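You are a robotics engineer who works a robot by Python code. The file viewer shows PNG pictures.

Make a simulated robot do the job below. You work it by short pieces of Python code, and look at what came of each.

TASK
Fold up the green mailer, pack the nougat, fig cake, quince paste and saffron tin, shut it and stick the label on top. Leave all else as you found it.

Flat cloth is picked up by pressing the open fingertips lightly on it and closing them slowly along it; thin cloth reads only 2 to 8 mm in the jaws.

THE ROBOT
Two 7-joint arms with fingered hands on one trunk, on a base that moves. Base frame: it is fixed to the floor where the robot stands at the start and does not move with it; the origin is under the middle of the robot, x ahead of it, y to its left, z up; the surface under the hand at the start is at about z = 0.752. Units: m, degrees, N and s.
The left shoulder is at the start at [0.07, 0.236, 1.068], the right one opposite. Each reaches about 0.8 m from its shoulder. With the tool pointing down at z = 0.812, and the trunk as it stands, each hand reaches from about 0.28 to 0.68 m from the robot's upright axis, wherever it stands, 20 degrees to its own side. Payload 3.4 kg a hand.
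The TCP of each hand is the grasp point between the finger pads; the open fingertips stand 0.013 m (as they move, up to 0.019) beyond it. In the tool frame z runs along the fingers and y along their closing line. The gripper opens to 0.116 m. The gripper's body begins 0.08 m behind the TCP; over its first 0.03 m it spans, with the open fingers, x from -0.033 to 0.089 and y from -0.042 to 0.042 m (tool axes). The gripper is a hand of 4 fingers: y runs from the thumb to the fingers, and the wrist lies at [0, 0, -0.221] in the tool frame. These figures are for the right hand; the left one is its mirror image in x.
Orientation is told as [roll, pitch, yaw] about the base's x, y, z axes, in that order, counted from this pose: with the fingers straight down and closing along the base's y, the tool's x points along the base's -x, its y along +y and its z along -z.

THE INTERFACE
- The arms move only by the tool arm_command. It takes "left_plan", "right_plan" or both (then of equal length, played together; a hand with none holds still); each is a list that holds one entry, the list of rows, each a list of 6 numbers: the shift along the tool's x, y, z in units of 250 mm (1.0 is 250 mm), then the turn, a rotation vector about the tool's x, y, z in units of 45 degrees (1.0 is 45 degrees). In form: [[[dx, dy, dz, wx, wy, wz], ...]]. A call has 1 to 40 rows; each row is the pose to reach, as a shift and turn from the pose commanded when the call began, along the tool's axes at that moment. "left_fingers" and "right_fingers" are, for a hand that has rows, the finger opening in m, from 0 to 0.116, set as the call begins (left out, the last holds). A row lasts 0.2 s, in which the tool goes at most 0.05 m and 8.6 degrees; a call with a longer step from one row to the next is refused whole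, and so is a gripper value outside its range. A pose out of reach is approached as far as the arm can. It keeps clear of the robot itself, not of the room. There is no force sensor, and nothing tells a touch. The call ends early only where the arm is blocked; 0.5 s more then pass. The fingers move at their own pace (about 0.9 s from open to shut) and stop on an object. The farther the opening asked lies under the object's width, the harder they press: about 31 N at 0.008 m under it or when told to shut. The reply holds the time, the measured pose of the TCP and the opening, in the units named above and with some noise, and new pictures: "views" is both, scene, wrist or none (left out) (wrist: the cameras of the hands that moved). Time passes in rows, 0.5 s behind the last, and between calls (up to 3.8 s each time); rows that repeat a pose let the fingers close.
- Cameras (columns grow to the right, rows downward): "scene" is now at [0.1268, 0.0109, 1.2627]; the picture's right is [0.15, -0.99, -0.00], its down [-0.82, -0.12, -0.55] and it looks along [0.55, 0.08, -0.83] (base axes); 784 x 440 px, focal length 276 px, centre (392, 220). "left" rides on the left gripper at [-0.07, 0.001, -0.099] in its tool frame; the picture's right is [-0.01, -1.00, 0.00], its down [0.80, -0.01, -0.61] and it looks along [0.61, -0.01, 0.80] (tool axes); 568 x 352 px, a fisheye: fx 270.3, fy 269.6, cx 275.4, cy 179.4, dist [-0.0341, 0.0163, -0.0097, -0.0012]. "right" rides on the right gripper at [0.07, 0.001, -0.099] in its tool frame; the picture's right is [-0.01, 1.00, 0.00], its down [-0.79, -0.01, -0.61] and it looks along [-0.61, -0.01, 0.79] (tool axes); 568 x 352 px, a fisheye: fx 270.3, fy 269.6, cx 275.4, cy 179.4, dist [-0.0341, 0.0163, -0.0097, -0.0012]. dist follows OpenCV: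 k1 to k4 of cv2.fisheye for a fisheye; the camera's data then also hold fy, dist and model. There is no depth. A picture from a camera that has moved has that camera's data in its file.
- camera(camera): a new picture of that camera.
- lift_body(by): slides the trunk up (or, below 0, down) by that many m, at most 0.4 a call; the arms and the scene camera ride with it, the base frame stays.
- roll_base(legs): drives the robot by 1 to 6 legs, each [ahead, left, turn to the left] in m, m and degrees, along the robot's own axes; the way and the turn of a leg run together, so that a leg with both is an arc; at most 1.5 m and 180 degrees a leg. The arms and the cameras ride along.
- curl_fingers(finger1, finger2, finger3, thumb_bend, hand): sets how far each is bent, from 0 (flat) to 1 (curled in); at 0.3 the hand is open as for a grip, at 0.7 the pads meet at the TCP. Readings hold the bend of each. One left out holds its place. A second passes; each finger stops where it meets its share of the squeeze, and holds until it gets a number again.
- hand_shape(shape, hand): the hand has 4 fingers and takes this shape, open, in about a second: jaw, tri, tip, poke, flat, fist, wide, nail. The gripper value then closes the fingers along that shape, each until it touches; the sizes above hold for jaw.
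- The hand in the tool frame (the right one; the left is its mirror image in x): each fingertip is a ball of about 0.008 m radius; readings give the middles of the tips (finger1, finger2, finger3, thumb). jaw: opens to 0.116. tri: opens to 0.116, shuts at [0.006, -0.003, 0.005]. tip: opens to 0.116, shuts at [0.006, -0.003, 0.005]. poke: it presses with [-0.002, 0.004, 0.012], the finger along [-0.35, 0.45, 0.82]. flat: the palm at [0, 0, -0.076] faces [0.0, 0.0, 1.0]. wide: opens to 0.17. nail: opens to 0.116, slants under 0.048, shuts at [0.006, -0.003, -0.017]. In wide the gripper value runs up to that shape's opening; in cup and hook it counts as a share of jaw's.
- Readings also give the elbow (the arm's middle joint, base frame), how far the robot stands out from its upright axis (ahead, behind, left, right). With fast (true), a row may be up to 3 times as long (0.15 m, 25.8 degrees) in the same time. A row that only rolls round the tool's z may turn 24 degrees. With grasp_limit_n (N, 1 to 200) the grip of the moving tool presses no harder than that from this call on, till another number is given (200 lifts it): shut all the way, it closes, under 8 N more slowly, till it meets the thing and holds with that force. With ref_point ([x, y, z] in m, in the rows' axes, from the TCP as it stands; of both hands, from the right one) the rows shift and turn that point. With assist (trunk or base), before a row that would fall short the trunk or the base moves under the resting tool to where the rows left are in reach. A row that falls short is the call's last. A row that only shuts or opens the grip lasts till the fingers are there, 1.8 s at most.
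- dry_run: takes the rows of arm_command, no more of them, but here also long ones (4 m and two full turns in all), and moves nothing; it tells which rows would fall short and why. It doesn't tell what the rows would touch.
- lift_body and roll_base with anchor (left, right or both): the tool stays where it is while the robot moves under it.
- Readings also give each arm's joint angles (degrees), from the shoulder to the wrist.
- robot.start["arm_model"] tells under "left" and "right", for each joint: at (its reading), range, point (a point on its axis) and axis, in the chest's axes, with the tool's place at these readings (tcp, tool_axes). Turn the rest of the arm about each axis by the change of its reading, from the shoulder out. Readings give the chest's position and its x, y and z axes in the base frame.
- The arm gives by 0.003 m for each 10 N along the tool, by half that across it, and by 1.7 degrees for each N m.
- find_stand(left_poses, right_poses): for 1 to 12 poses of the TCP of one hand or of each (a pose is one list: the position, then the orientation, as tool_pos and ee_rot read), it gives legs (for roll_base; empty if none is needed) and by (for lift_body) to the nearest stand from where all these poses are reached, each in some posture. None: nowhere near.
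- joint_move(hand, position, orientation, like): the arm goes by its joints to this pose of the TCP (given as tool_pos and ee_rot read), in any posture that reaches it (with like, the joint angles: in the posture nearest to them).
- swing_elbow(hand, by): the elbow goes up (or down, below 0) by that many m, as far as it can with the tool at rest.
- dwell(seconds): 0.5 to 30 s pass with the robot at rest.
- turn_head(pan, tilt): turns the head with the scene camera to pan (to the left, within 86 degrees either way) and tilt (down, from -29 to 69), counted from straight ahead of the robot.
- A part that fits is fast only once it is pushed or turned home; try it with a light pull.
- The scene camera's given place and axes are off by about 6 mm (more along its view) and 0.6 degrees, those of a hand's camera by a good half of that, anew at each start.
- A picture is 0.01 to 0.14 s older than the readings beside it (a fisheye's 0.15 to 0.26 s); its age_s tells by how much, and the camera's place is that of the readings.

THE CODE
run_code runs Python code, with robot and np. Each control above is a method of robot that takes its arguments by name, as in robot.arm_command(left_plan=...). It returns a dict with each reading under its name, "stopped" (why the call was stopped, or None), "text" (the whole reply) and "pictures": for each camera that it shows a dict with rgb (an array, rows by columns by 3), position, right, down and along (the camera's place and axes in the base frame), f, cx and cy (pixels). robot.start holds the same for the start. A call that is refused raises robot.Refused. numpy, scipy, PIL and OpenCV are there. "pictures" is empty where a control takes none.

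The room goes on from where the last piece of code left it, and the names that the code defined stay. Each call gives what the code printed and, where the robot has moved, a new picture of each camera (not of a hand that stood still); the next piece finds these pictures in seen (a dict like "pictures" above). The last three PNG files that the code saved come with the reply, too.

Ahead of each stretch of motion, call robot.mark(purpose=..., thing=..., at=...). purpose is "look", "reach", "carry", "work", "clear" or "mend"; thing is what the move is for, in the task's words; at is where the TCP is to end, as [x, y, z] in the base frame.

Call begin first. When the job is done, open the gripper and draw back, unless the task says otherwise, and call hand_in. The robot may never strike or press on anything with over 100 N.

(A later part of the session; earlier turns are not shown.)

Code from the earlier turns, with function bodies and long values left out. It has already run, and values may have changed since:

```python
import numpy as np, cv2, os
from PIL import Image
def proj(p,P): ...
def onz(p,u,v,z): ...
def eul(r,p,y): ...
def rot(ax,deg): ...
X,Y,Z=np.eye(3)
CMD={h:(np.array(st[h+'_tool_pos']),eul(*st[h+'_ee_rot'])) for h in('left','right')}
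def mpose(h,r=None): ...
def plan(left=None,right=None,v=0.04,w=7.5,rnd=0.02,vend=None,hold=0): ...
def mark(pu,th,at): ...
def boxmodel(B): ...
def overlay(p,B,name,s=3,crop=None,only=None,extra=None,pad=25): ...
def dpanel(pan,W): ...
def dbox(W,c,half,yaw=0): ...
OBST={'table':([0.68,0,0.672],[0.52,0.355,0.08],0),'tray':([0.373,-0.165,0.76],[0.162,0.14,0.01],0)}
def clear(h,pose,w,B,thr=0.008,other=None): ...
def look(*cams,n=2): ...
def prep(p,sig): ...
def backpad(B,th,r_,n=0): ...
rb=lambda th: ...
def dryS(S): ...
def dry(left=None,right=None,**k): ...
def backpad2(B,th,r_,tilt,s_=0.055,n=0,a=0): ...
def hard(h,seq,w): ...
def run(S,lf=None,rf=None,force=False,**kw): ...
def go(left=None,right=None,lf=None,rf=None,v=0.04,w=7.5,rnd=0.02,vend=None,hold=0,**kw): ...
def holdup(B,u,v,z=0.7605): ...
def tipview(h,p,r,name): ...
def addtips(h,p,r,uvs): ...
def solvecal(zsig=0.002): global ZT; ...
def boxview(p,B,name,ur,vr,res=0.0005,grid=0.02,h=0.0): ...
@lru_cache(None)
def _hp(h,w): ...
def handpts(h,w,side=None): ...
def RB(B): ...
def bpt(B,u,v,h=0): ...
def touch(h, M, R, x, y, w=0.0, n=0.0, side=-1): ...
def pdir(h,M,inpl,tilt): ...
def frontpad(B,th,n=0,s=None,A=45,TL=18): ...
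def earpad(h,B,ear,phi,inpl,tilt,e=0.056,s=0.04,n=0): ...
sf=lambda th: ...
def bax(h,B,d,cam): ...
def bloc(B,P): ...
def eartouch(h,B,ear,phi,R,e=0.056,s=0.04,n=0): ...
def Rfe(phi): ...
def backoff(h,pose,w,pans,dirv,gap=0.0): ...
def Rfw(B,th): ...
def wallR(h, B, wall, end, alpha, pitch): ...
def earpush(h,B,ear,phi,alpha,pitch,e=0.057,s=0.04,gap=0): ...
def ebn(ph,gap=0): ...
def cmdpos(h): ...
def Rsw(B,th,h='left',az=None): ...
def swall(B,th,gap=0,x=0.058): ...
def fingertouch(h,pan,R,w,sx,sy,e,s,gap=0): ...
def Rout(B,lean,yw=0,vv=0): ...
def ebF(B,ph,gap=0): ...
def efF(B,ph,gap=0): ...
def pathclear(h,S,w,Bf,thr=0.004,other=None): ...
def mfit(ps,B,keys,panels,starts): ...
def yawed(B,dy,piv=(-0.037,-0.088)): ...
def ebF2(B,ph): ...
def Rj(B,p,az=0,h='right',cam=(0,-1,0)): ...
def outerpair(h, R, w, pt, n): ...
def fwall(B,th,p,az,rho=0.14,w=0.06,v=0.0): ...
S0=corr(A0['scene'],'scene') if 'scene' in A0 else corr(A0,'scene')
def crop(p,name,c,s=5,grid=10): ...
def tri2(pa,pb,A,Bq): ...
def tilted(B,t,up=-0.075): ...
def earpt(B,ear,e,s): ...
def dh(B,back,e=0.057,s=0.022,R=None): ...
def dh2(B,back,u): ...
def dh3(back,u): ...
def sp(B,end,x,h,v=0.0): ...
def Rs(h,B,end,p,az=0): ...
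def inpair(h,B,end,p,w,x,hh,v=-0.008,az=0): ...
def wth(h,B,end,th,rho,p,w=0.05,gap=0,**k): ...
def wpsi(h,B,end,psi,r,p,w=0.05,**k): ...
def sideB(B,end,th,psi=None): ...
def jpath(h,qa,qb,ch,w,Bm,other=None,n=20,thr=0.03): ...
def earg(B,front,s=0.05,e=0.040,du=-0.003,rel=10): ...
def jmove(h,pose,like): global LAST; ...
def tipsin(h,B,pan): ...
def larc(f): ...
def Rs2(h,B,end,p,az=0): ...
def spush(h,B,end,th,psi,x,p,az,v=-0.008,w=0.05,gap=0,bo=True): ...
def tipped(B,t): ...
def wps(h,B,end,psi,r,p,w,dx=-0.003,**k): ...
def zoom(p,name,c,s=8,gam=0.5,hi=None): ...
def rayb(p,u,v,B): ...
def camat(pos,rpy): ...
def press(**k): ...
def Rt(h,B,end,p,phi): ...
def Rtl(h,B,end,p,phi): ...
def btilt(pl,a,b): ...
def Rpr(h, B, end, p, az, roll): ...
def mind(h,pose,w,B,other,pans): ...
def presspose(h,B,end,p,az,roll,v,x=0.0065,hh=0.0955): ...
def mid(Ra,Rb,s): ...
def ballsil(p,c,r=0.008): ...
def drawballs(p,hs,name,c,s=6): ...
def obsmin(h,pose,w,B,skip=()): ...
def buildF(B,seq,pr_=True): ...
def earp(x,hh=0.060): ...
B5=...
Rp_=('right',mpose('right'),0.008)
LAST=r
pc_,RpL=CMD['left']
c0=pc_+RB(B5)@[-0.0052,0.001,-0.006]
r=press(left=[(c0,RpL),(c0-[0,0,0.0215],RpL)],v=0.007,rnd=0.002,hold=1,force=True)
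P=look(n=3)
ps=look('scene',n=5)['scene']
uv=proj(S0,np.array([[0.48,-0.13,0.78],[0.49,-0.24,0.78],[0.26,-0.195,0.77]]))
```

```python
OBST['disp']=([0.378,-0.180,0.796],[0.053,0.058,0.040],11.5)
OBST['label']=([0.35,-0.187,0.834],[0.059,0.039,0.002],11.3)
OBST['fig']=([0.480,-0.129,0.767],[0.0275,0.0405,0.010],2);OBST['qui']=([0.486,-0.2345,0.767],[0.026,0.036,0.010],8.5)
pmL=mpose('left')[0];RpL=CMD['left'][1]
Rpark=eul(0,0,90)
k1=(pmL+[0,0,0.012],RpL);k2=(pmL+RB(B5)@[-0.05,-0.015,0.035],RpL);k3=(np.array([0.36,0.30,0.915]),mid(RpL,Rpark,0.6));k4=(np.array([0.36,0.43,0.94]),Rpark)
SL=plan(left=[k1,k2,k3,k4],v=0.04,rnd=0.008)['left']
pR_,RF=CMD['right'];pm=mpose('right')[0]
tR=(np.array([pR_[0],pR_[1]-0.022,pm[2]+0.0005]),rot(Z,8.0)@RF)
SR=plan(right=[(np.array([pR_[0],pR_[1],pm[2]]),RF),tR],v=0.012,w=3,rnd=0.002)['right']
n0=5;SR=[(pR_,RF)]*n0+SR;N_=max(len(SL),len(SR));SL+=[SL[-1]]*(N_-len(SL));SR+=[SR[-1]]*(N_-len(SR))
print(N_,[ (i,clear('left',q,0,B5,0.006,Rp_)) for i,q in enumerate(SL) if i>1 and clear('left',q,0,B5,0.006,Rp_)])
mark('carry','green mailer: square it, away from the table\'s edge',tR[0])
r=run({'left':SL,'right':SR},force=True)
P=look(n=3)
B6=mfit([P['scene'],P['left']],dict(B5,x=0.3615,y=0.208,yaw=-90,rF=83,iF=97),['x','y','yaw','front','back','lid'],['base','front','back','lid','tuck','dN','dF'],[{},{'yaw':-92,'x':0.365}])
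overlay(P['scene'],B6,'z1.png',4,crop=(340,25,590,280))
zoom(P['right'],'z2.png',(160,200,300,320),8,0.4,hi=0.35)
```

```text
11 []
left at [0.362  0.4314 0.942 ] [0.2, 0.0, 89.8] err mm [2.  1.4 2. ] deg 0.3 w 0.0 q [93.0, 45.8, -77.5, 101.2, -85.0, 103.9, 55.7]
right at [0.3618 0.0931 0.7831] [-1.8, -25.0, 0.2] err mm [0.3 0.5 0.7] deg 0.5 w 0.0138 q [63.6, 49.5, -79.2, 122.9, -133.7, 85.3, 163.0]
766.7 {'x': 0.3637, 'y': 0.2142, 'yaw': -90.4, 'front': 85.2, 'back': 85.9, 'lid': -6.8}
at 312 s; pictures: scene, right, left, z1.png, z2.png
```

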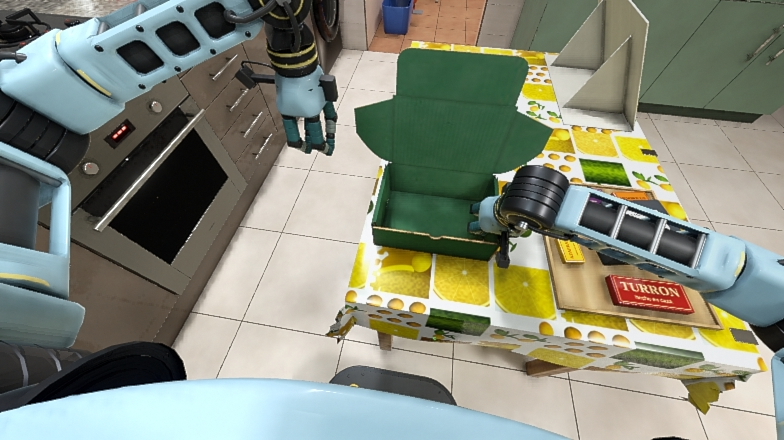

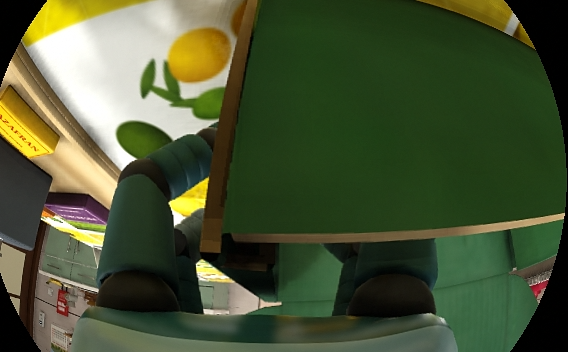

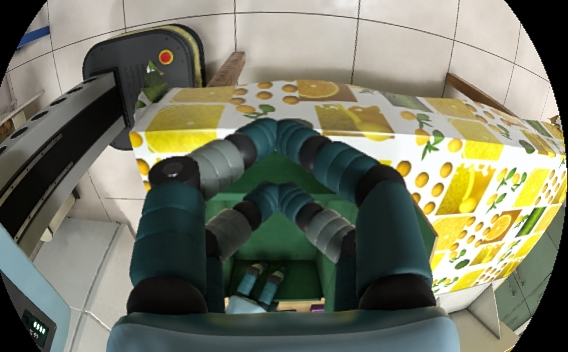

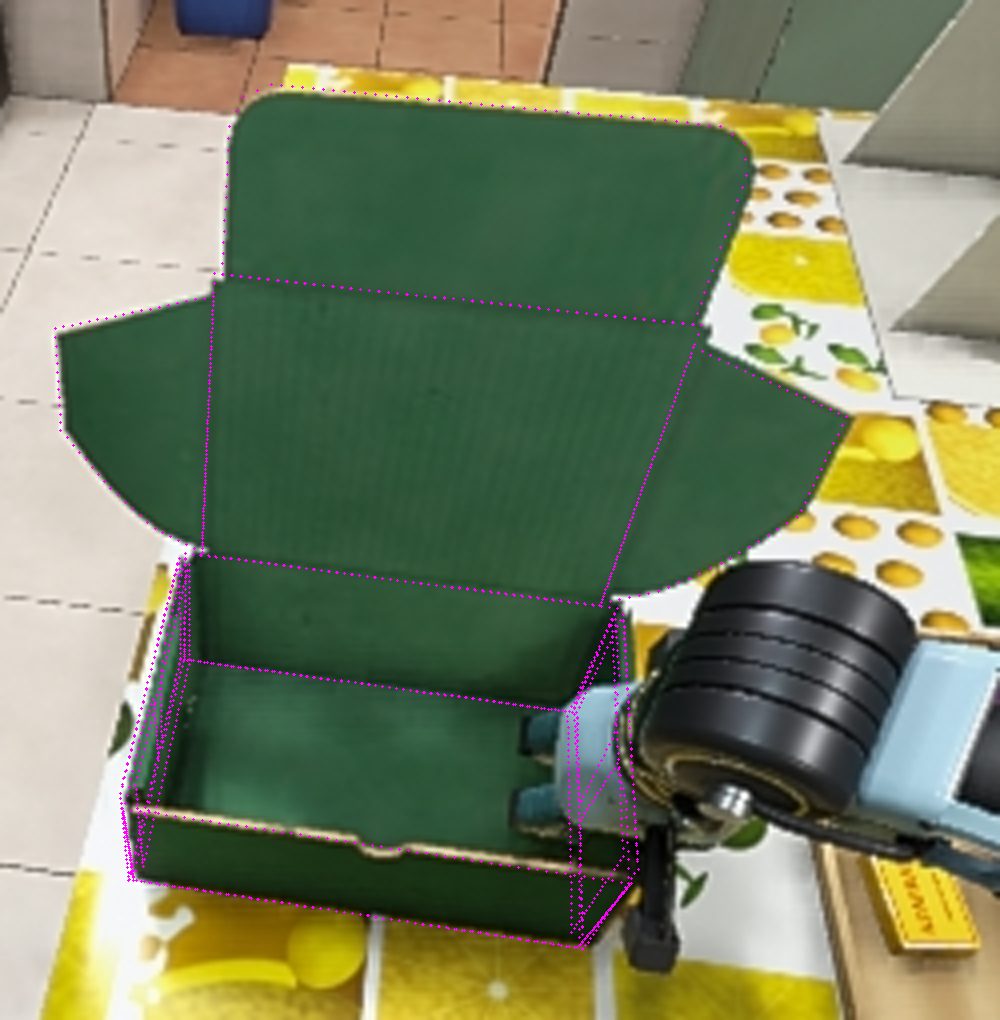

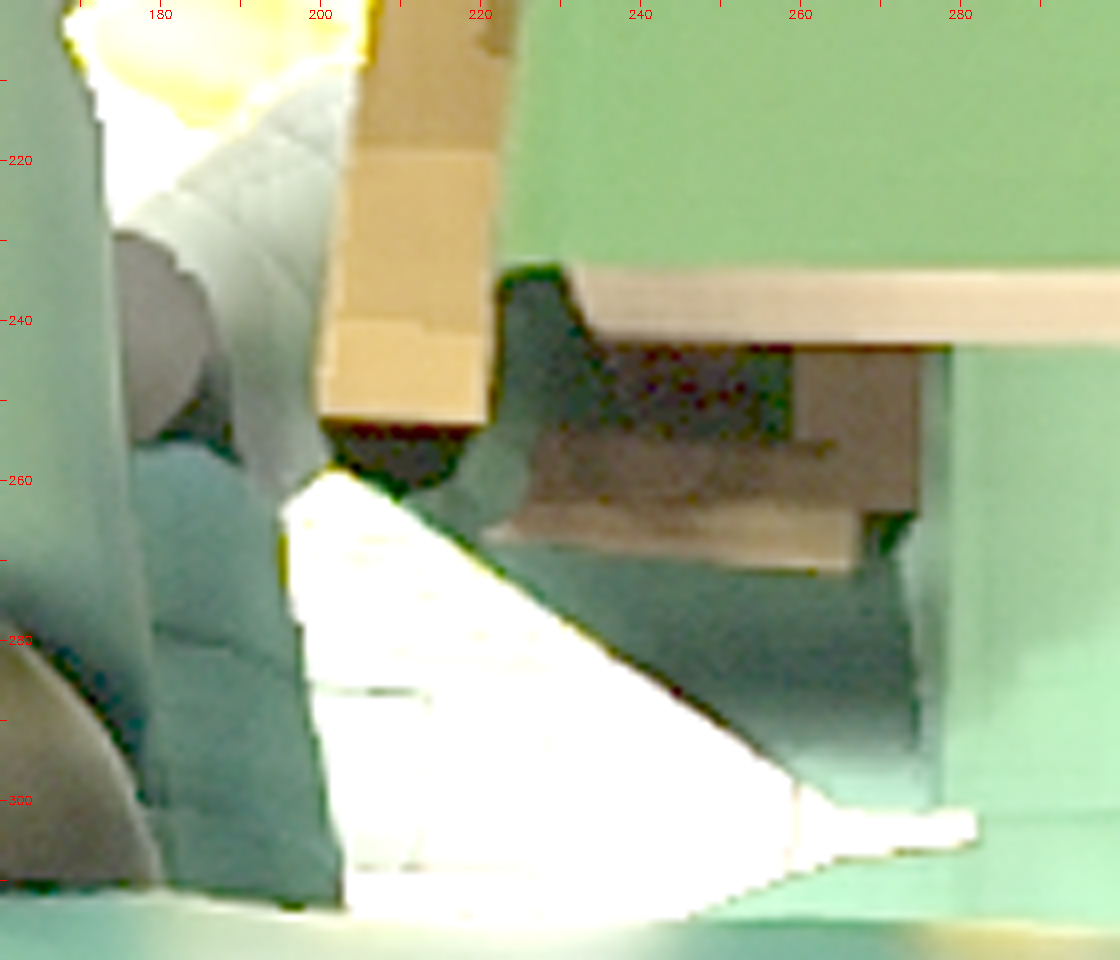

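```python
B6=dict(B6,y=0.2125)
pR_,RF=CMD['right']
Rtilt=lambda phi,yaw=0: rot(Z,yaw)@rot(Y,-phi)@eul(0,0,0)
print(np.round(Rtilt(10),2),np.round(RF,2))
NOUc=np.array([0.2605,-0.1955,0.767])
hov=(np.array([0.243,-0.1955,0.865]),Rtilt(10,0))
S=plan(right=[(pR_+[-0.012,0,0.045],RF),(pR_+[-0.022,-0.004,0.098],mid(RF,hov[1],0.1)),(np.array([0.28,-0.06,0.895]),mid(RF,hov[1],0.6)),hov],v=0.045,rnd=0.015)
for i,q in enumerate(S['right']):
    c=clear('right',q,0.036,B6,0.012)
    if c:print(i,c)
mark('reach','nougat',NOUc)
r=run({'right':[(pR_+[0,0,0.001],RF)]+S['right']},rf=0.04,grasp_limit_n=200,force=True)
P=look(n=3)
Image.fromarray(P['right']['rgb']).resize((1136,704),Image.BICUBIC).save('z1.png')
zoom(P['scene'],'z2.png',(350,150,550,280),5,0.6)
```

```text
[[-0.98  0.    0.17]
 [ 0.    1.    0.  ]
 [-0.17  0.   -0.98]] [[-0.91  0.01  0.42]
 [-0.01  1.   -0.03]
 [-0.42 -0.03 -0.91]]
0 ['iF:tip 7']
1 ['rF:tip 8', 'iF:tip 6']
right at [ 0.2442 -0.1952  0.8636] [0.1, -10.1, 0.0] err mm [ 1.2  0.3 -1.4] deg 0.1 w 0.0408 q [65.5, 110.5, -67.6, 126.3, -86.8, 74.8, 108.1]
at 316 s; pictures: scene, right, z1.png, z2.png
```

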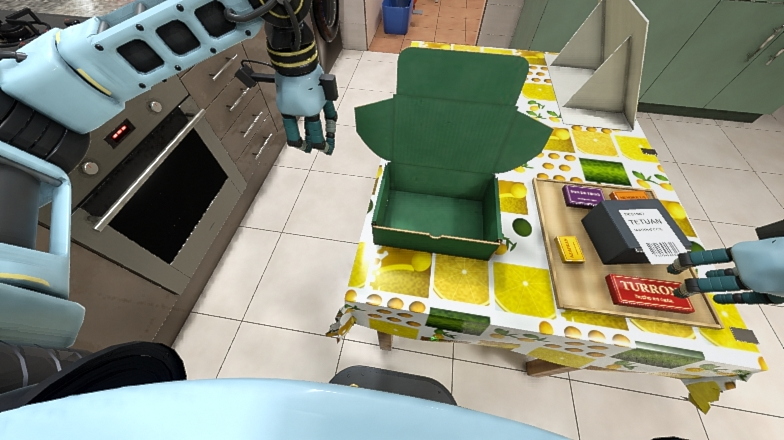

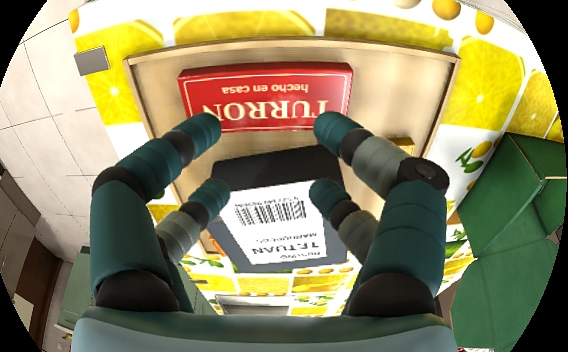

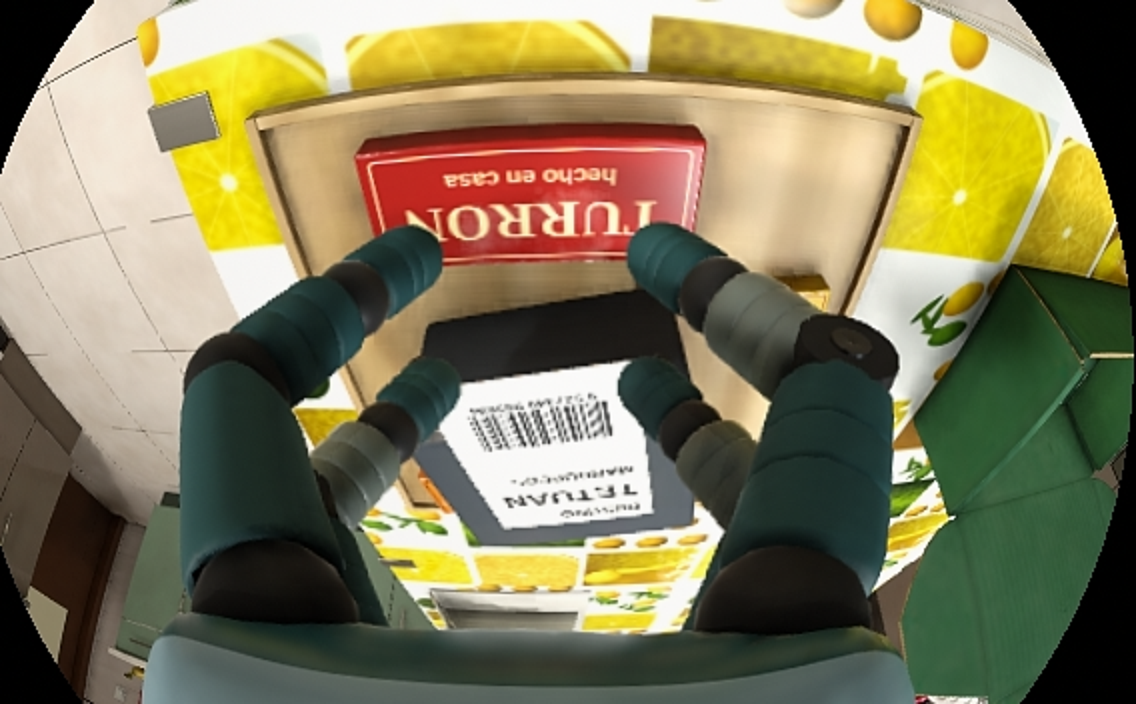

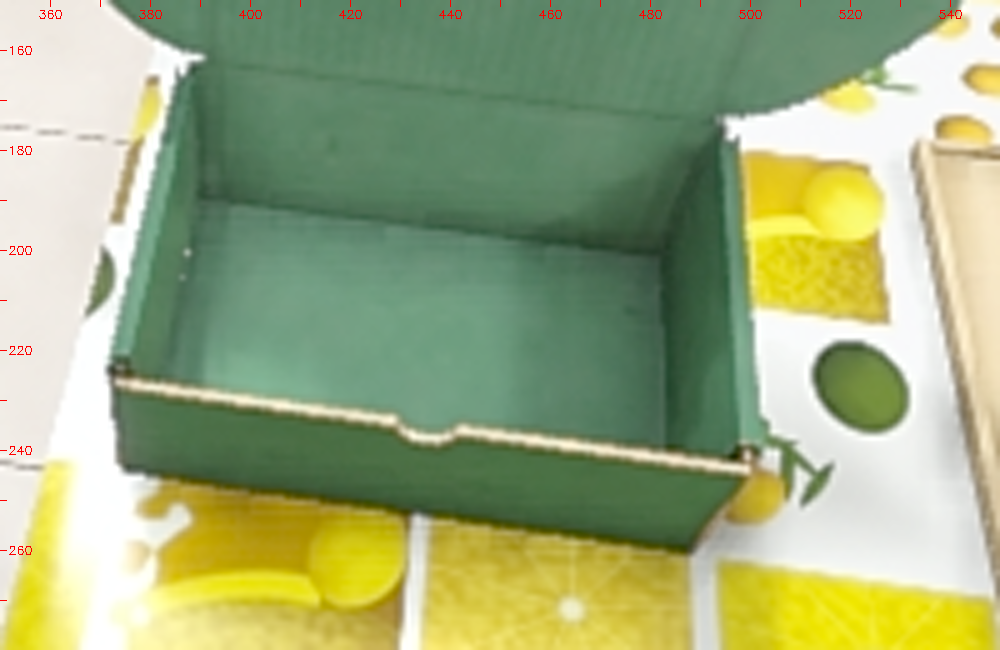

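```python
pr=P['right'];ps=P['scene'];PH=P
zoom(pr,'z1.png',(165,30,375,150),5,0.8)
zoom(ps,'z2.png',(550,175,720,320),6,0.8)
for uv,z_ in[((178.5,78.5),0.777),((353,70.5),0.777),((222,131.5),0.777),((313,129),0.777),((182,69.5),0.757),((349,63),0.757),((265,38),0.77),((265,41),0.77),((265,48),0.757),((225,190.5),0.834),((309,181),0.834),((251,264),0.834),((327,257),0.834)]:
    print(uv,np.round(onz(pr,*uv,z_),4))
```

```text
(178.5, 78.5) [ 0.2354 -0.2589  0.777 ]
(353, 70.5) [ 0.2314 -0.1326  0.777 ]
(222, 131.5) [ 0.2867 -0.232   0.777 ]
(313, 129) [ 0.2853 -0.1578  0.777 ]
(182, 69.5) [ 0.2366 -0.2623  0.757 ]
(349, 63) [ 0.2336 -0.1304  0.757 ]
(265, 38) [ 0.2109 -0.1949  0.77  ]
(265, 41) [ 0.2132 -0.195   0.77  ]
(265, 48) [ 0.223  -0.1955  0.757 ]
(225, 190.5) [ 0.2945 -0.2232  0.834 ]
(309, 181) [ 0.2855 -0.1667  0.834 ]
(251, 264) [ 0.4123 -0.2145  0.834 ]
(327, 257) [ 0.3989 -0.1375  0.834 ]
at 316 s; pictures: z1.png, z2.png
```

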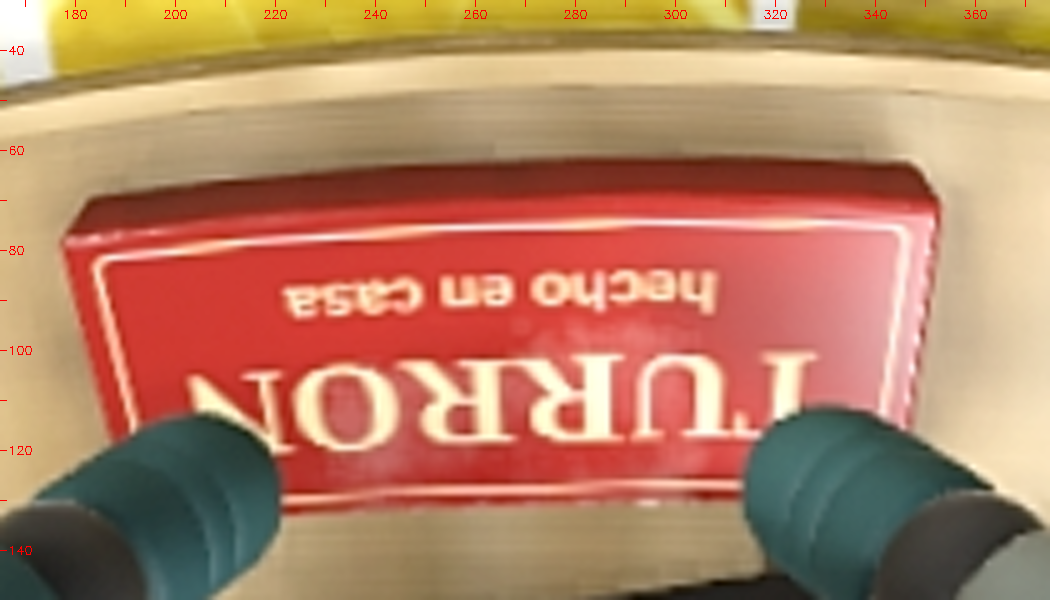

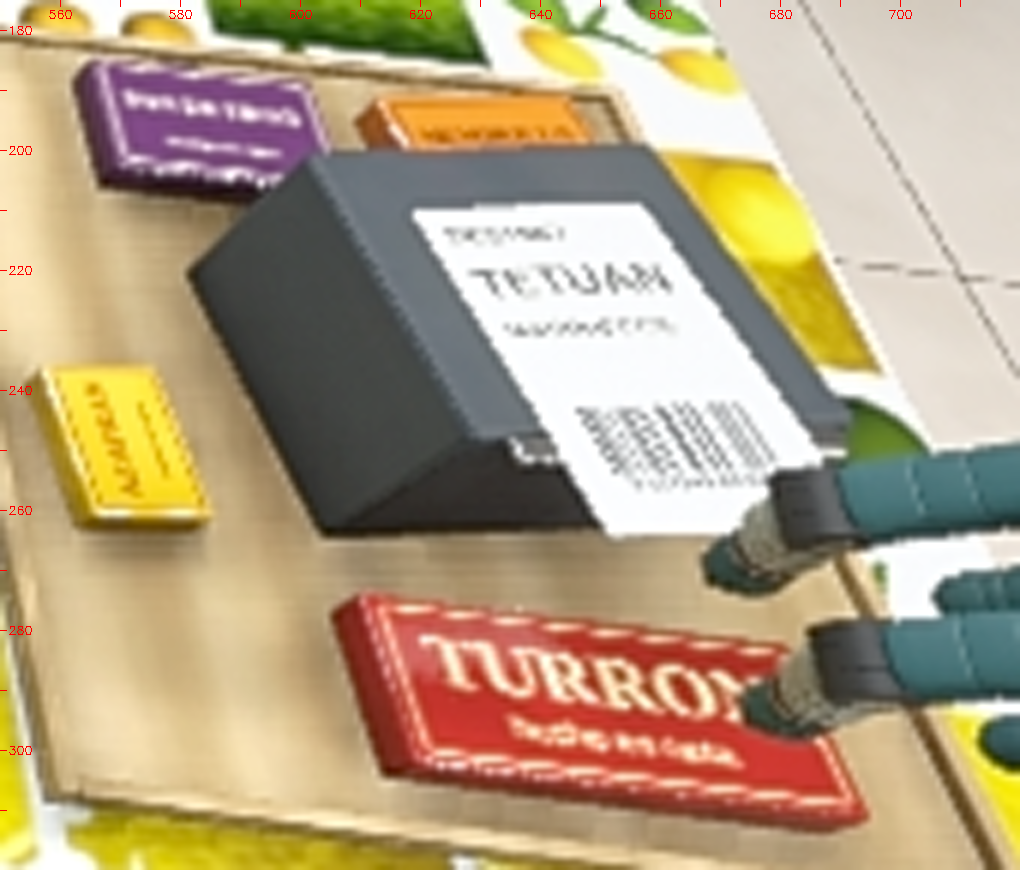

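```python
r=robot.hand_shape(shape='wide',hand='right');LAST=r;print(r['right_fingertips'],r['right_gripper_width'])
Rn_=Rtilt(6,1.4)
gN=(np.array([0.2567,-0.1955,0.7725]),Rn_)
S=plan(right=[(gN[0]+[-0.006,0,0.035],Rn_),gN],v=0.03,rnd=0.01,vend=(0.015,0.01))
r=run(S,rf=0.146,force=True)
print(r['right_fingertips'])
P=look('right',n=2)
Image.fromarray(P['right']['rgb']).resize((1136,704),Image.BICUBIC).save('z1.png')
```

```text
[[0.0197, 0.0897, -0.0106], [-0.0191, 0.093, -0.0122], [-0.0187, -0.0907, -0.0107], [0.0178, -0.0918, -0.0109]] 0.1648
right at [ 0.2579 -0.1932  0.7712] [0.2, -6.0, 1.4] err mm [ 1.2  2.3 -1.3] deg 0.2 w 0.1451 q [56.7, 100.3, -74.6, 118.6, -95.4, 66.2, 109.3]
[[0.0194, 0.0818, -0.0051], [-0.0189, 0.0816, -0.0053], [-0.0195, -0.0807, -0.0051], [0.0174, -0.0813, -0.0051]]
at 319 s; pictures: scene, right, z1.png
```

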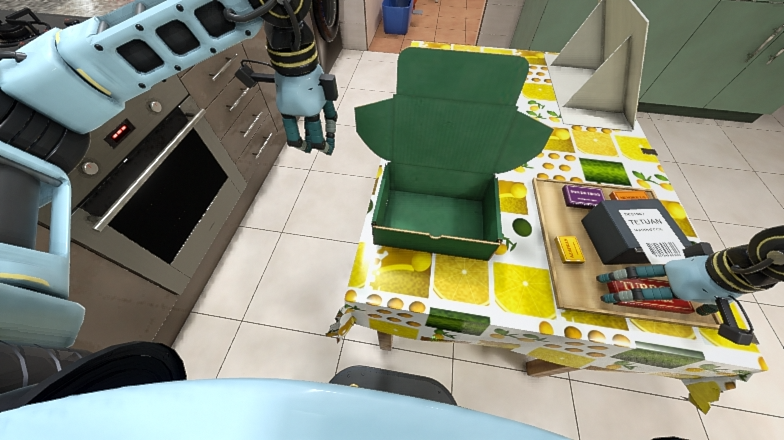

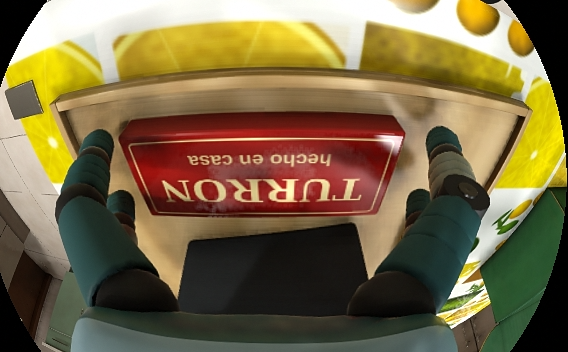

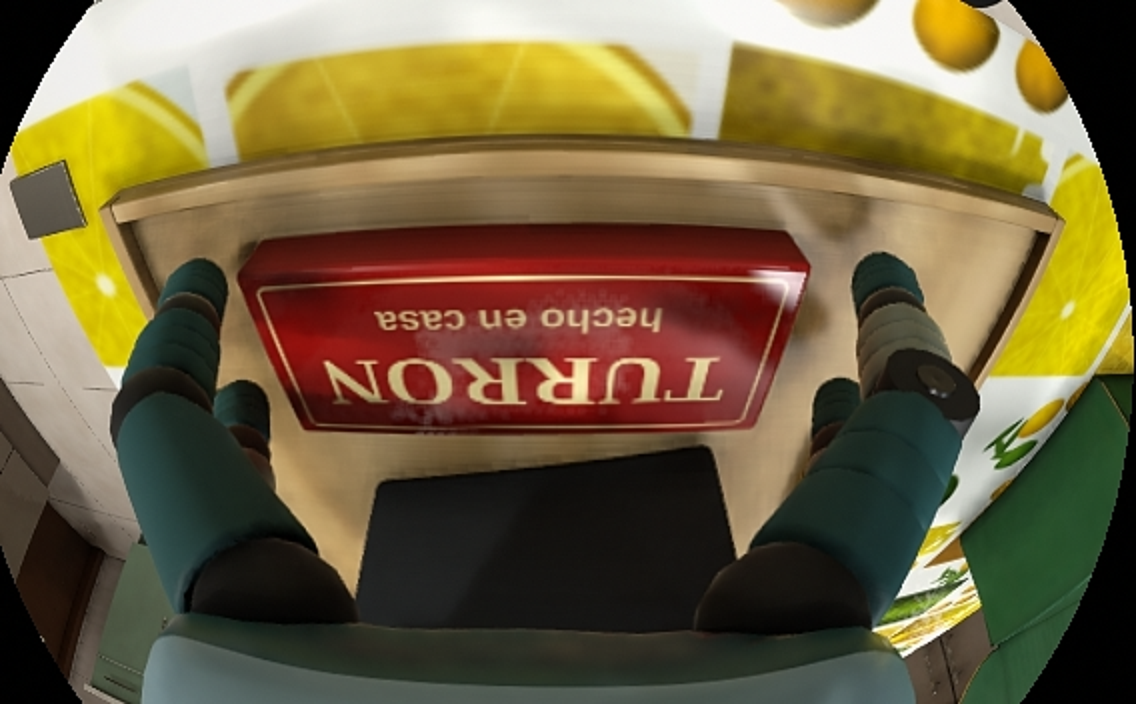

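```python
T_=tri2(PH['right'],P['right'],[(178.5,78.5),(353,70.5),(182,69.5),(349,63)],[(119.5,139),(405,134),(130,121),(396,115.5)])
pn,Rn_=CMD['right']
mark('carry','nougat',bpt(B6,0,0.04,0.015))
r=go(right=[(pn+[0,-0.0015,-0.0012],Rn_)],rf=0.112,v=0.01,hold=2,grasp_limit_n=22,force=True)
print(r['right_fingertips'])
g0=mpose('right')[0].copy()
r=go(right=[(pn+[-0.003,-0.0015,0.016],Rn_),(pn+[-0.018,0,0.045],Rn_)],v=0.02,rnd=0.008,force=True)
print(r['right_fingertips'])
P=look('right','scene',n=2)
Image.fromarray(P['right']['rgb']).resize((1136,704),Image.BICUBIC).save('z1.png')
```

```text
[ 0.2355 -0.2583  0.778 ] [0.0005 0.0005]
[ 0.2317 -0.1334  0.7781] [0.0009 0.0009]
[ 0.2351 -0.2598  0.7627] [0.0008 0.0008]
[ 0.2312 -0.1326  0.7639] [0.0004 0.0004]
right at [ 0.257  -0.1951  0.7728] [-0.1, -5.9, 1.4] err mm [0.3 1.9 1.5] deg 0.1 w 0.1281 q [56.7, 100.5, -74.5, 118.6, -95.5, 66.2, 109.2]
[[0.0185, 0.0723, 0.0023], [-0.0195, 0.0706, 0.0011], [-0.0183, -0.0705, 0.0027], [0.0178, -0.0708, 0.0013]]
right at [ 0.2393 -0.1942  0.8162] [0.2, -6.0, 1.5] err mm [ 0.6  1.3 -1.3] deg 0.2 w 0.1282 q [61.0, 107.0, -71.5, 123.9, -90.2, 71.7, 107.5]
[[0.0185, 0.0723, 0.0023], [-0.0189, 0.0699, 0.0024], [-0.0183, -0.0705, 0.0027], [0.0178, -0.0708, 0.0013]]
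at 322 s; pictures: scene, right, z1.png
```

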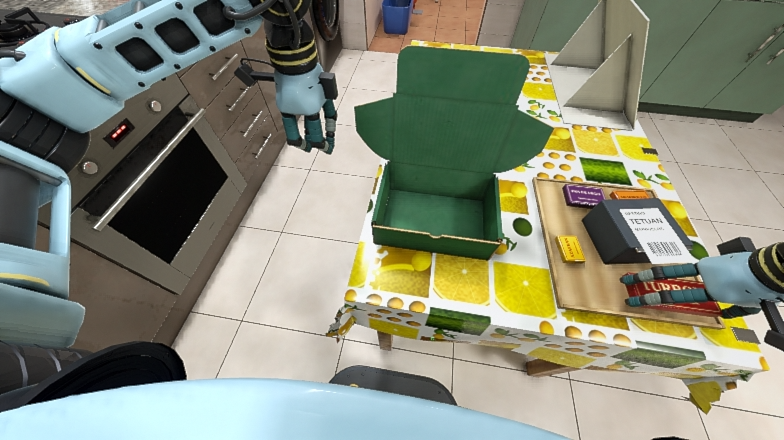

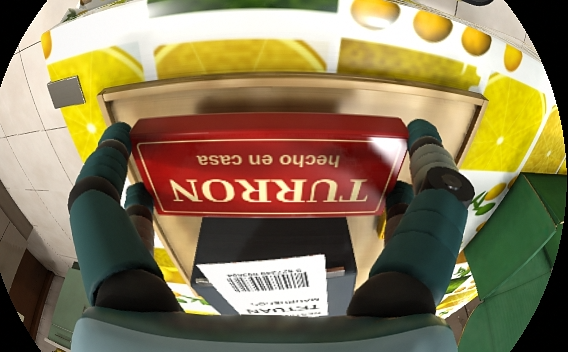

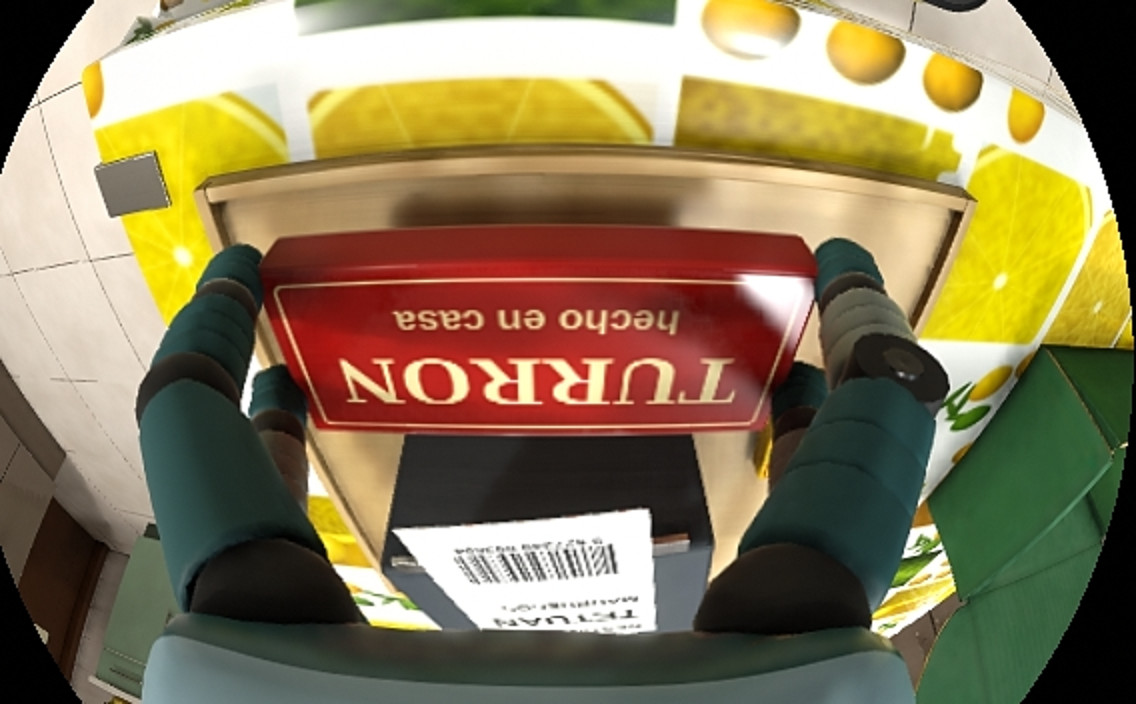

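```python
B6=mfit([P['scene']],B6,['x','y','yaw','front','back','lid'],['base','front','back','lid','tuck','dN','dF','oN','oF'],[{}])
Rpl=Rtilt(6,B6['yaw']+90)
pl_=bpt(B6,0.0,0.042,0.0123)
S=plan(right=[(np.array([0.243,-0.165,0.868]),Rn_),(np.array([0.30,0.04,0.885]),Rpl),(bpt(B6,0.02,0.018,0.125),Rpl),(bpt(B6,0.0,0.036,0.075),Rpl),(pl_,Rpl)],v=0.04,rnd=0.02,vend=(0.012,0.008),hold=0)
def itemclear(S,h,half,off,B,thr=0.008):
    g=np.array([[a,b,c] for a in np.linspace(-1,1,5) for b in np.linspace(-1,1,9) for c in(-1,1)])*half+off
    BM=boxmodel(B);out=[]
    for i,(p_,R_) in enumerate(S[h]):
        W=p_+g@R_.T
        for k,pan in BM.items():
            d=dpanel(pan,W).min()
            if d<thr and k!='base':out.append((i,k,round(d*1e3)))
        for k in('disp','label'):
            c,hf,yw=OBST[k];d=dbox(W,np.array(c),np.array(hf),yw).min()
            if d<thr:out.append((i,k,round(d*1e3)))
    return out
print(itemclear(S,'right',np.array([0.027,0.064,0.009]),np.array([-0.003,0,0.003]),B6))
print([(i,clear('right',q,0.128,B6,0.007)) for i,q in enumerate(S['right']) if clear('right',q,0.128,B6,0.007)])
del OBST['nou']
r=run(S,force=True)
P=look('right','scene',n=2)
Image.fromarray(P['right']['rgb']).resize((1136,704),Image.BICUBIC).save('z1.png')
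```

```text
747.9 {'x': 0.3638, 'y': 0.2111, 'yaw': -89.8, 'front': 85.2, 'back': 85.8, 'lid': -6.0}
[(15, 'back', 6), (16, 'back', 5), (17, 'back', 4)]
[(16, ['table:tip 6', 'base:tip 4']), (17, ['table:tip -1', 'base:tip -3'])]
right at [0.4036 0.2146 0.7715] [-0.1, -6.1, 0.1] err mm [-2.2  3.4  5.7] deg 0.2 w 0.1296 q [70.9, 17.7, -78.9, 83.2, -114.4, 89.9, 153.5]
at 326 s; pictures: scene, right, z1.png
```

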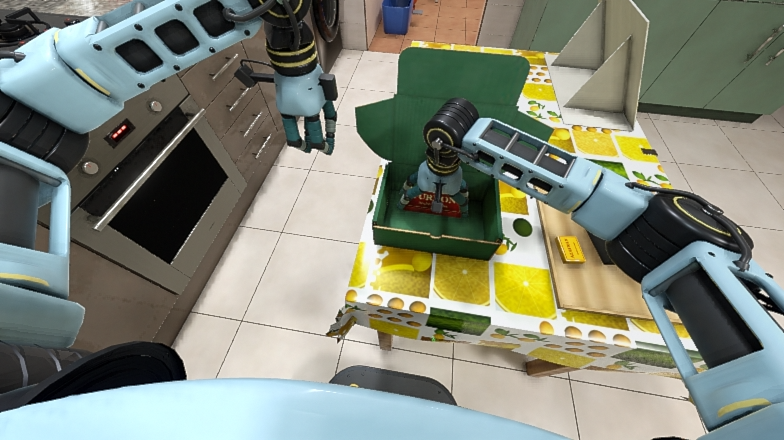

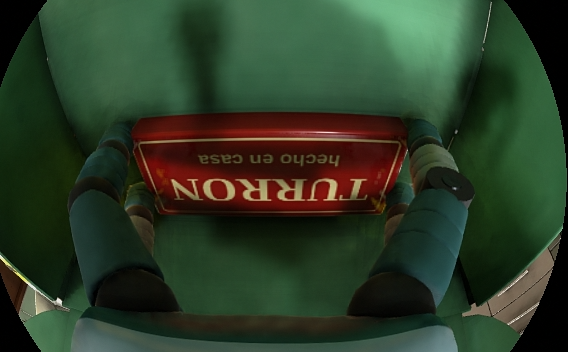

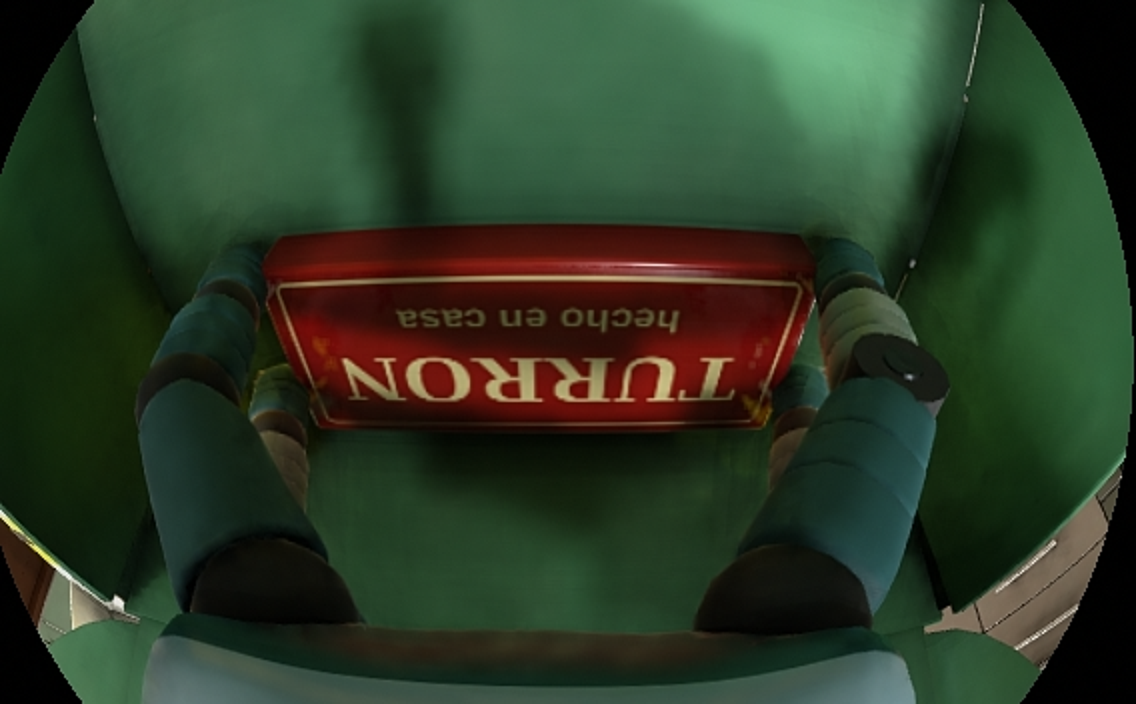

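```python
PN=P
pn,Rpl=CMD['right'];pm=mpose('right')[0]
mark('clear','nougat',pm+[0,0,0.09])
r=go(right=[(np.array([pn[0]-0.001,pn[1]+0.002,pm[2]+0.001]),Rpl)],rf=0.142,v=0.01,hold=1,force=True,quiet=True)
Rf=Rtilt(5,2)
hv=(np.array([0.468,-0.129,0.845]),Rf)
S=plan(right=[(bpt(B6,0,0.032,0.07),Rpl),(bpt(B6,0.01,0.015,0.125),Rpl),(np.array([0.385,0.0,0.89]),Rf),(np.array([0.41,-0.10,0.885]),Rf),hv],v=0.045,rnd=0.02)
print([(i,clear('right',q,0.142 if i<4 else 0.095,B6,0.012)) for i,q in enumerate(S['right']) if clear('right',q,0.142 if i<4 else 0.095,B6,0.012)])
mark('reach','fig cake',[0.48,-0.129,0.772])
sq=S['right']
run({'right':sq[:3]},force=True,quiet=True)
r=run({'right':sq[3:]},rf=0.094,force=True)
P=look('right','scene',n=3);PH=P
Image.fromarray(P['right']['rgb']).resize((1136,704),Image.BICUBIC).save('z1.png')
zoom(PN['right'],'z2.png',(430,0,520,170),6,0.45)
```

```text
[(11, ['disp:tip 5']), (12, ['disp:tip 10'])]
right at [ 0.467  -0.1265  0.8463] [0.0, -4.9, 2.1] err mm [-1.   2.5  1.3] deg 0.1 w 0.0942 q [75.3, 52.7, -66.8, 72.8, -103.4, 93.2, 105.6]
at 332 s; pictures: scene, right, z1.png, z2.png
```

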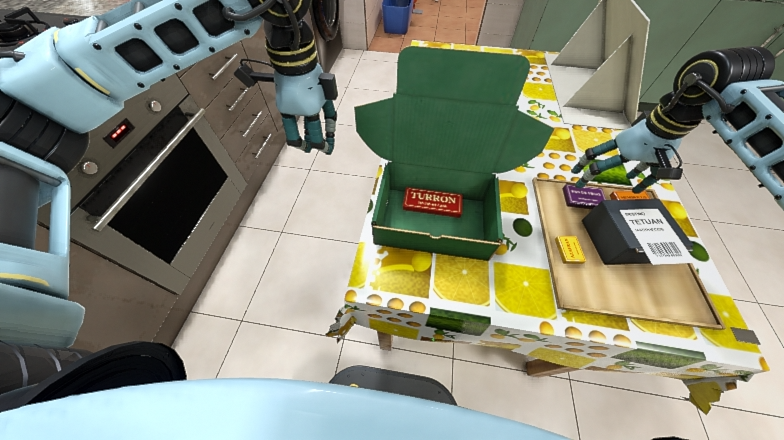

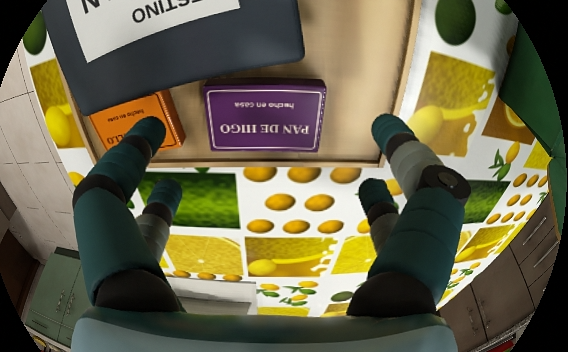

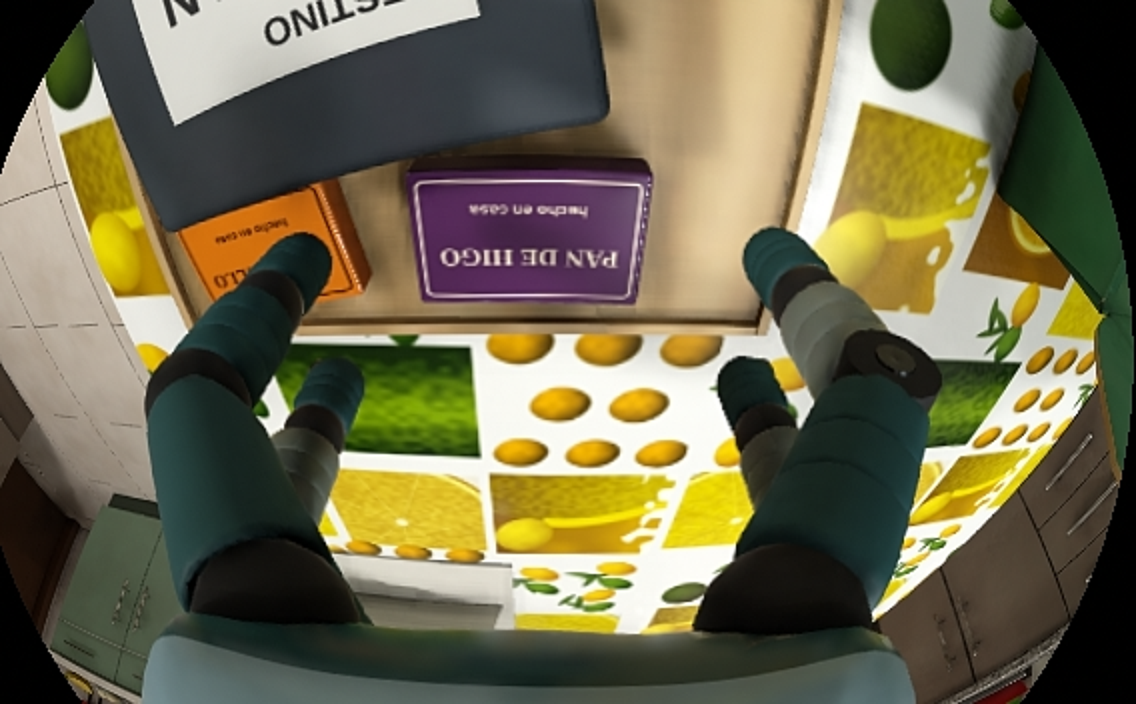

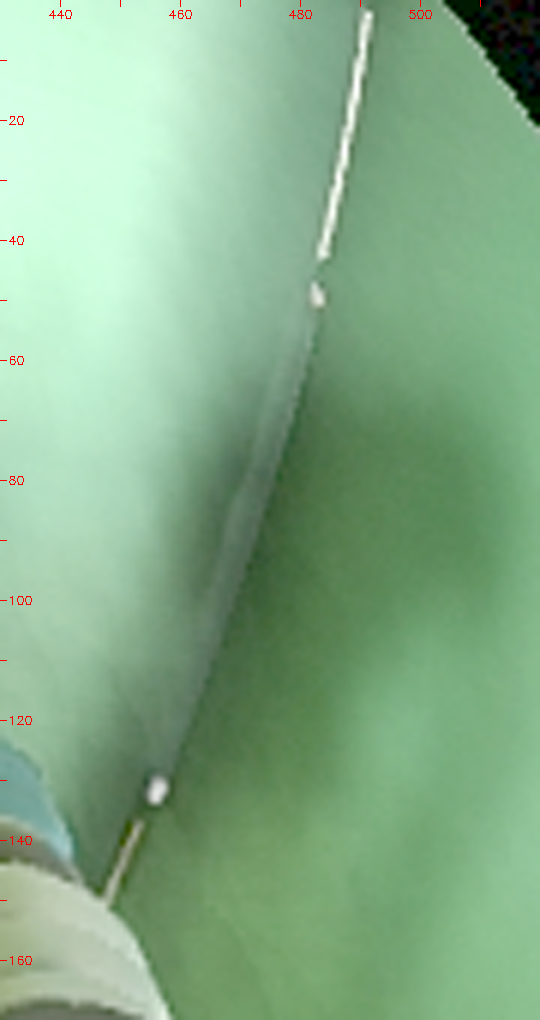

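```python
pr=P['right']
zoom(pr,'z1.png',(80,60,340,180),4.3,0.7)
for uv,z_ in[((203,85.5),0.778),((326,87),0.778),((318,151.5),0.778),((211,151),0.778),((323,79.5),0.76),((160,91),0.778),((181,145),0.778),((91,116),0.778),((186,137),0.76),((169,90),0.76),((304,59),0.836),((85,114),0.836),((260,164),0.77)]:
    print(uv,np.round(onz(pr,*uv,z_),4))
tri2(S0,pr,[(459,206),(496.5,210),(459,227),(549.5,233.5)],[(318,151.5),(211,151),(326,87),(91,116)])
```

```text
Traceback (most recent call last):
  File "code218", line 2, in <module>
    zoom(pr,'z1.png',(80,60,340,180),4.3,0.7)
    ~~~~^^^^^^^^^^^^^^^^^^^^^^^^^^^^^^^^^^^^^
  File "code130", line 5, in zoom
    q=dict(p);a=np.zeros_like(p['rgb']);a[c[1]:c[3],c[0]:c[2]]=(im*255).astype(np.uint8);q['rgb']=a;crop(q,name,c,s)
                                                                                                    ~~~~^^^^^^^^^^^^
  File "code84", line 8, in crop
    cv2.line(im,((x-c[0])*s,0),((x-c[0])*s,6),(255,0,0),1)
    ~~~~~~~~^^^^^^^^^^^^^^^^^^^^^^^^^^^^^^^^^^^^^^^^^^^^^^
cv2.error: OpenCV(4.12.0) :-1: error: (-5:Bad argument) in function 'line'
> Overload resolution failed:
>  - Can't parse 'pt1'. Sequence item with index 0 has a wrong type
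>  - Can't parse 'pt1'. Sequence item with index 0 has a wrong type
at 332 s; pictures: none, as the robot has not moved
```

```python
zoom(pr,'z1.png',(80,60,340,180),4,0.7)
for uv,z_ in[((203,85.5),0.778),((326,87),0.778),((318,151.5),0.778),((211,151),0.778),((323,79.5),0.76),((160,91),0.778),((181,145),0.778),((91,116),0.778),((186,137),0.76),((169,90),0.76),((304,59),0.836),((85,114),0.836),((260,164),0.77)]:
    print(uv,np.round(onz(pr,*uv,z_),4))
_=tri2(S0,pr,[(459,206),(496.5,210),(459,227),(549.5,233.5)],[(318,151.5),(211,151),(326,87),(91,116)])
```

```text
(203, 85.5) [ 0.4526 -0.1705  0.778 ]
(326, 87) [ 0.4522 -0.0898  0.778 ]
(318, 151.5) [ 0.5051 -0.089   0.778 ]
(211, 151) [ 0.5067 -0.1704  0.778 ]
(323, 79.5) [ 0.4536 -0.0888  0.76  ]
(160, 91) [ 0.4548 -0.2021  0.778 ]
(181, 145) [ 0.501  -0.1938  0.778 ]
(91, 116) [ 0.47   -0.2706  0.778 ]
(186, 137) [ 0.5054 -0.1954  0.76  ]
(169, 90) [ 0.462  -0.2029  0.76  ]
(304, 59) [ 0.4172 -0.1127  0.836 ]
(85, 114) [ 0.439  -0.2231  0.836 ]
(260, 164) [ 0.5251 -0.1332  0.77  ]
[ 0.5076 -0.0883  0.7754] [0.0005 0.0005]
[ 0.5132 -0.1721  0.7704] [0.0009 0.0009]
[ 0.4533 -0.0893  0.7748] [0.0002 0.0002]
[ 0.4779 -0.2853  0.7603] [0.001 0.001]
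at 332 s; pictures: z1.png
```

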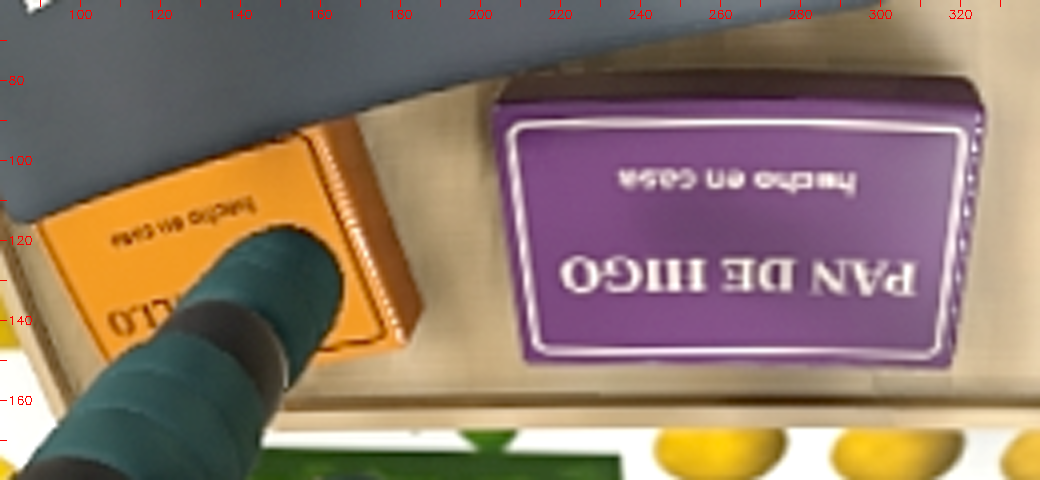

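```python
Rf=Rtilt(4,0.5)
gF=(np.array([0.4793,-0.1305,0.7735]),Rf)
S=plan(right=[(gF[0]+[-0.002,-0.0005,0.03],Rf),gF],v=0.03,rnd=0.01,vend=(0.02,0.01))
r=run(S,rf=0.089,force=True)
print(r['right_fingertips'])
mark('carry','fig cake',bpt(B6,-0.03,-0.012,0.018))
r=go(right=[gF],rf=0.066,v=0.01,hold=1,grasp_limit_n=20,force=True)
print(r['right_fingertips']);g0=mpose('right')[0].copy()
r=go(right=[(gF[0]+[0,0,0.03],Rf),(gF[0]+[-0.003,0.006,0.075],Rf)],v=0.035,rnd=0.008,force=True)
P=look('right','scene',n=2)
Image.fromarray(P['right']['rgb']).resize((1136,704),Image.BICUBIC).save('z1.png')
ps=P['scene'];zoom(ps,'z2.png',(360,160,520,270),6,0.6)
```

```text
right at [ 0.4807 -0.129   0.7737] [0.0, -3.9, 0.4] err mm [1.4 1.5 0.2] deg 0.1 w 0.0896 q [69.9, 47.5, -69.0, 63.3, -105.6, 85.2, 103.4]
[[0.0194, 0.0519, 0.005], [-0.0183, 0.0526, 0.0055], [-0.0193, -0.052, 0.0055], [0.0171, -0.0524, 0.0051]]
right at [ 0.4809 -0.1289  0.7738] [0.1, -4.0, 0.4] err mm [1.6 1.6 0.3] deg 0.1 w 0.0786 q [69.9, 47.6, -68.9, 63.4, -105.6, 85.1, 103.4]
[[0.0195, 0.0468, 0.005], [-0.0189, 0.0467, 0.0042], [-0.0187, -0.0467, 0.0047], [0.0176, -0.046, 0.0049]]
right at [ 0.4763 -0.1236  0.8486] [0.1, -4.0, 0.4] err mm [0.  0.9 0.1] deg 0.1 w 0.0786 q [76.4, 49.4, -66.8, 68.1, -104.3, 94.4, 105.7]
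at 336 s; pictures: scene, right, z1.png, z2.png
```

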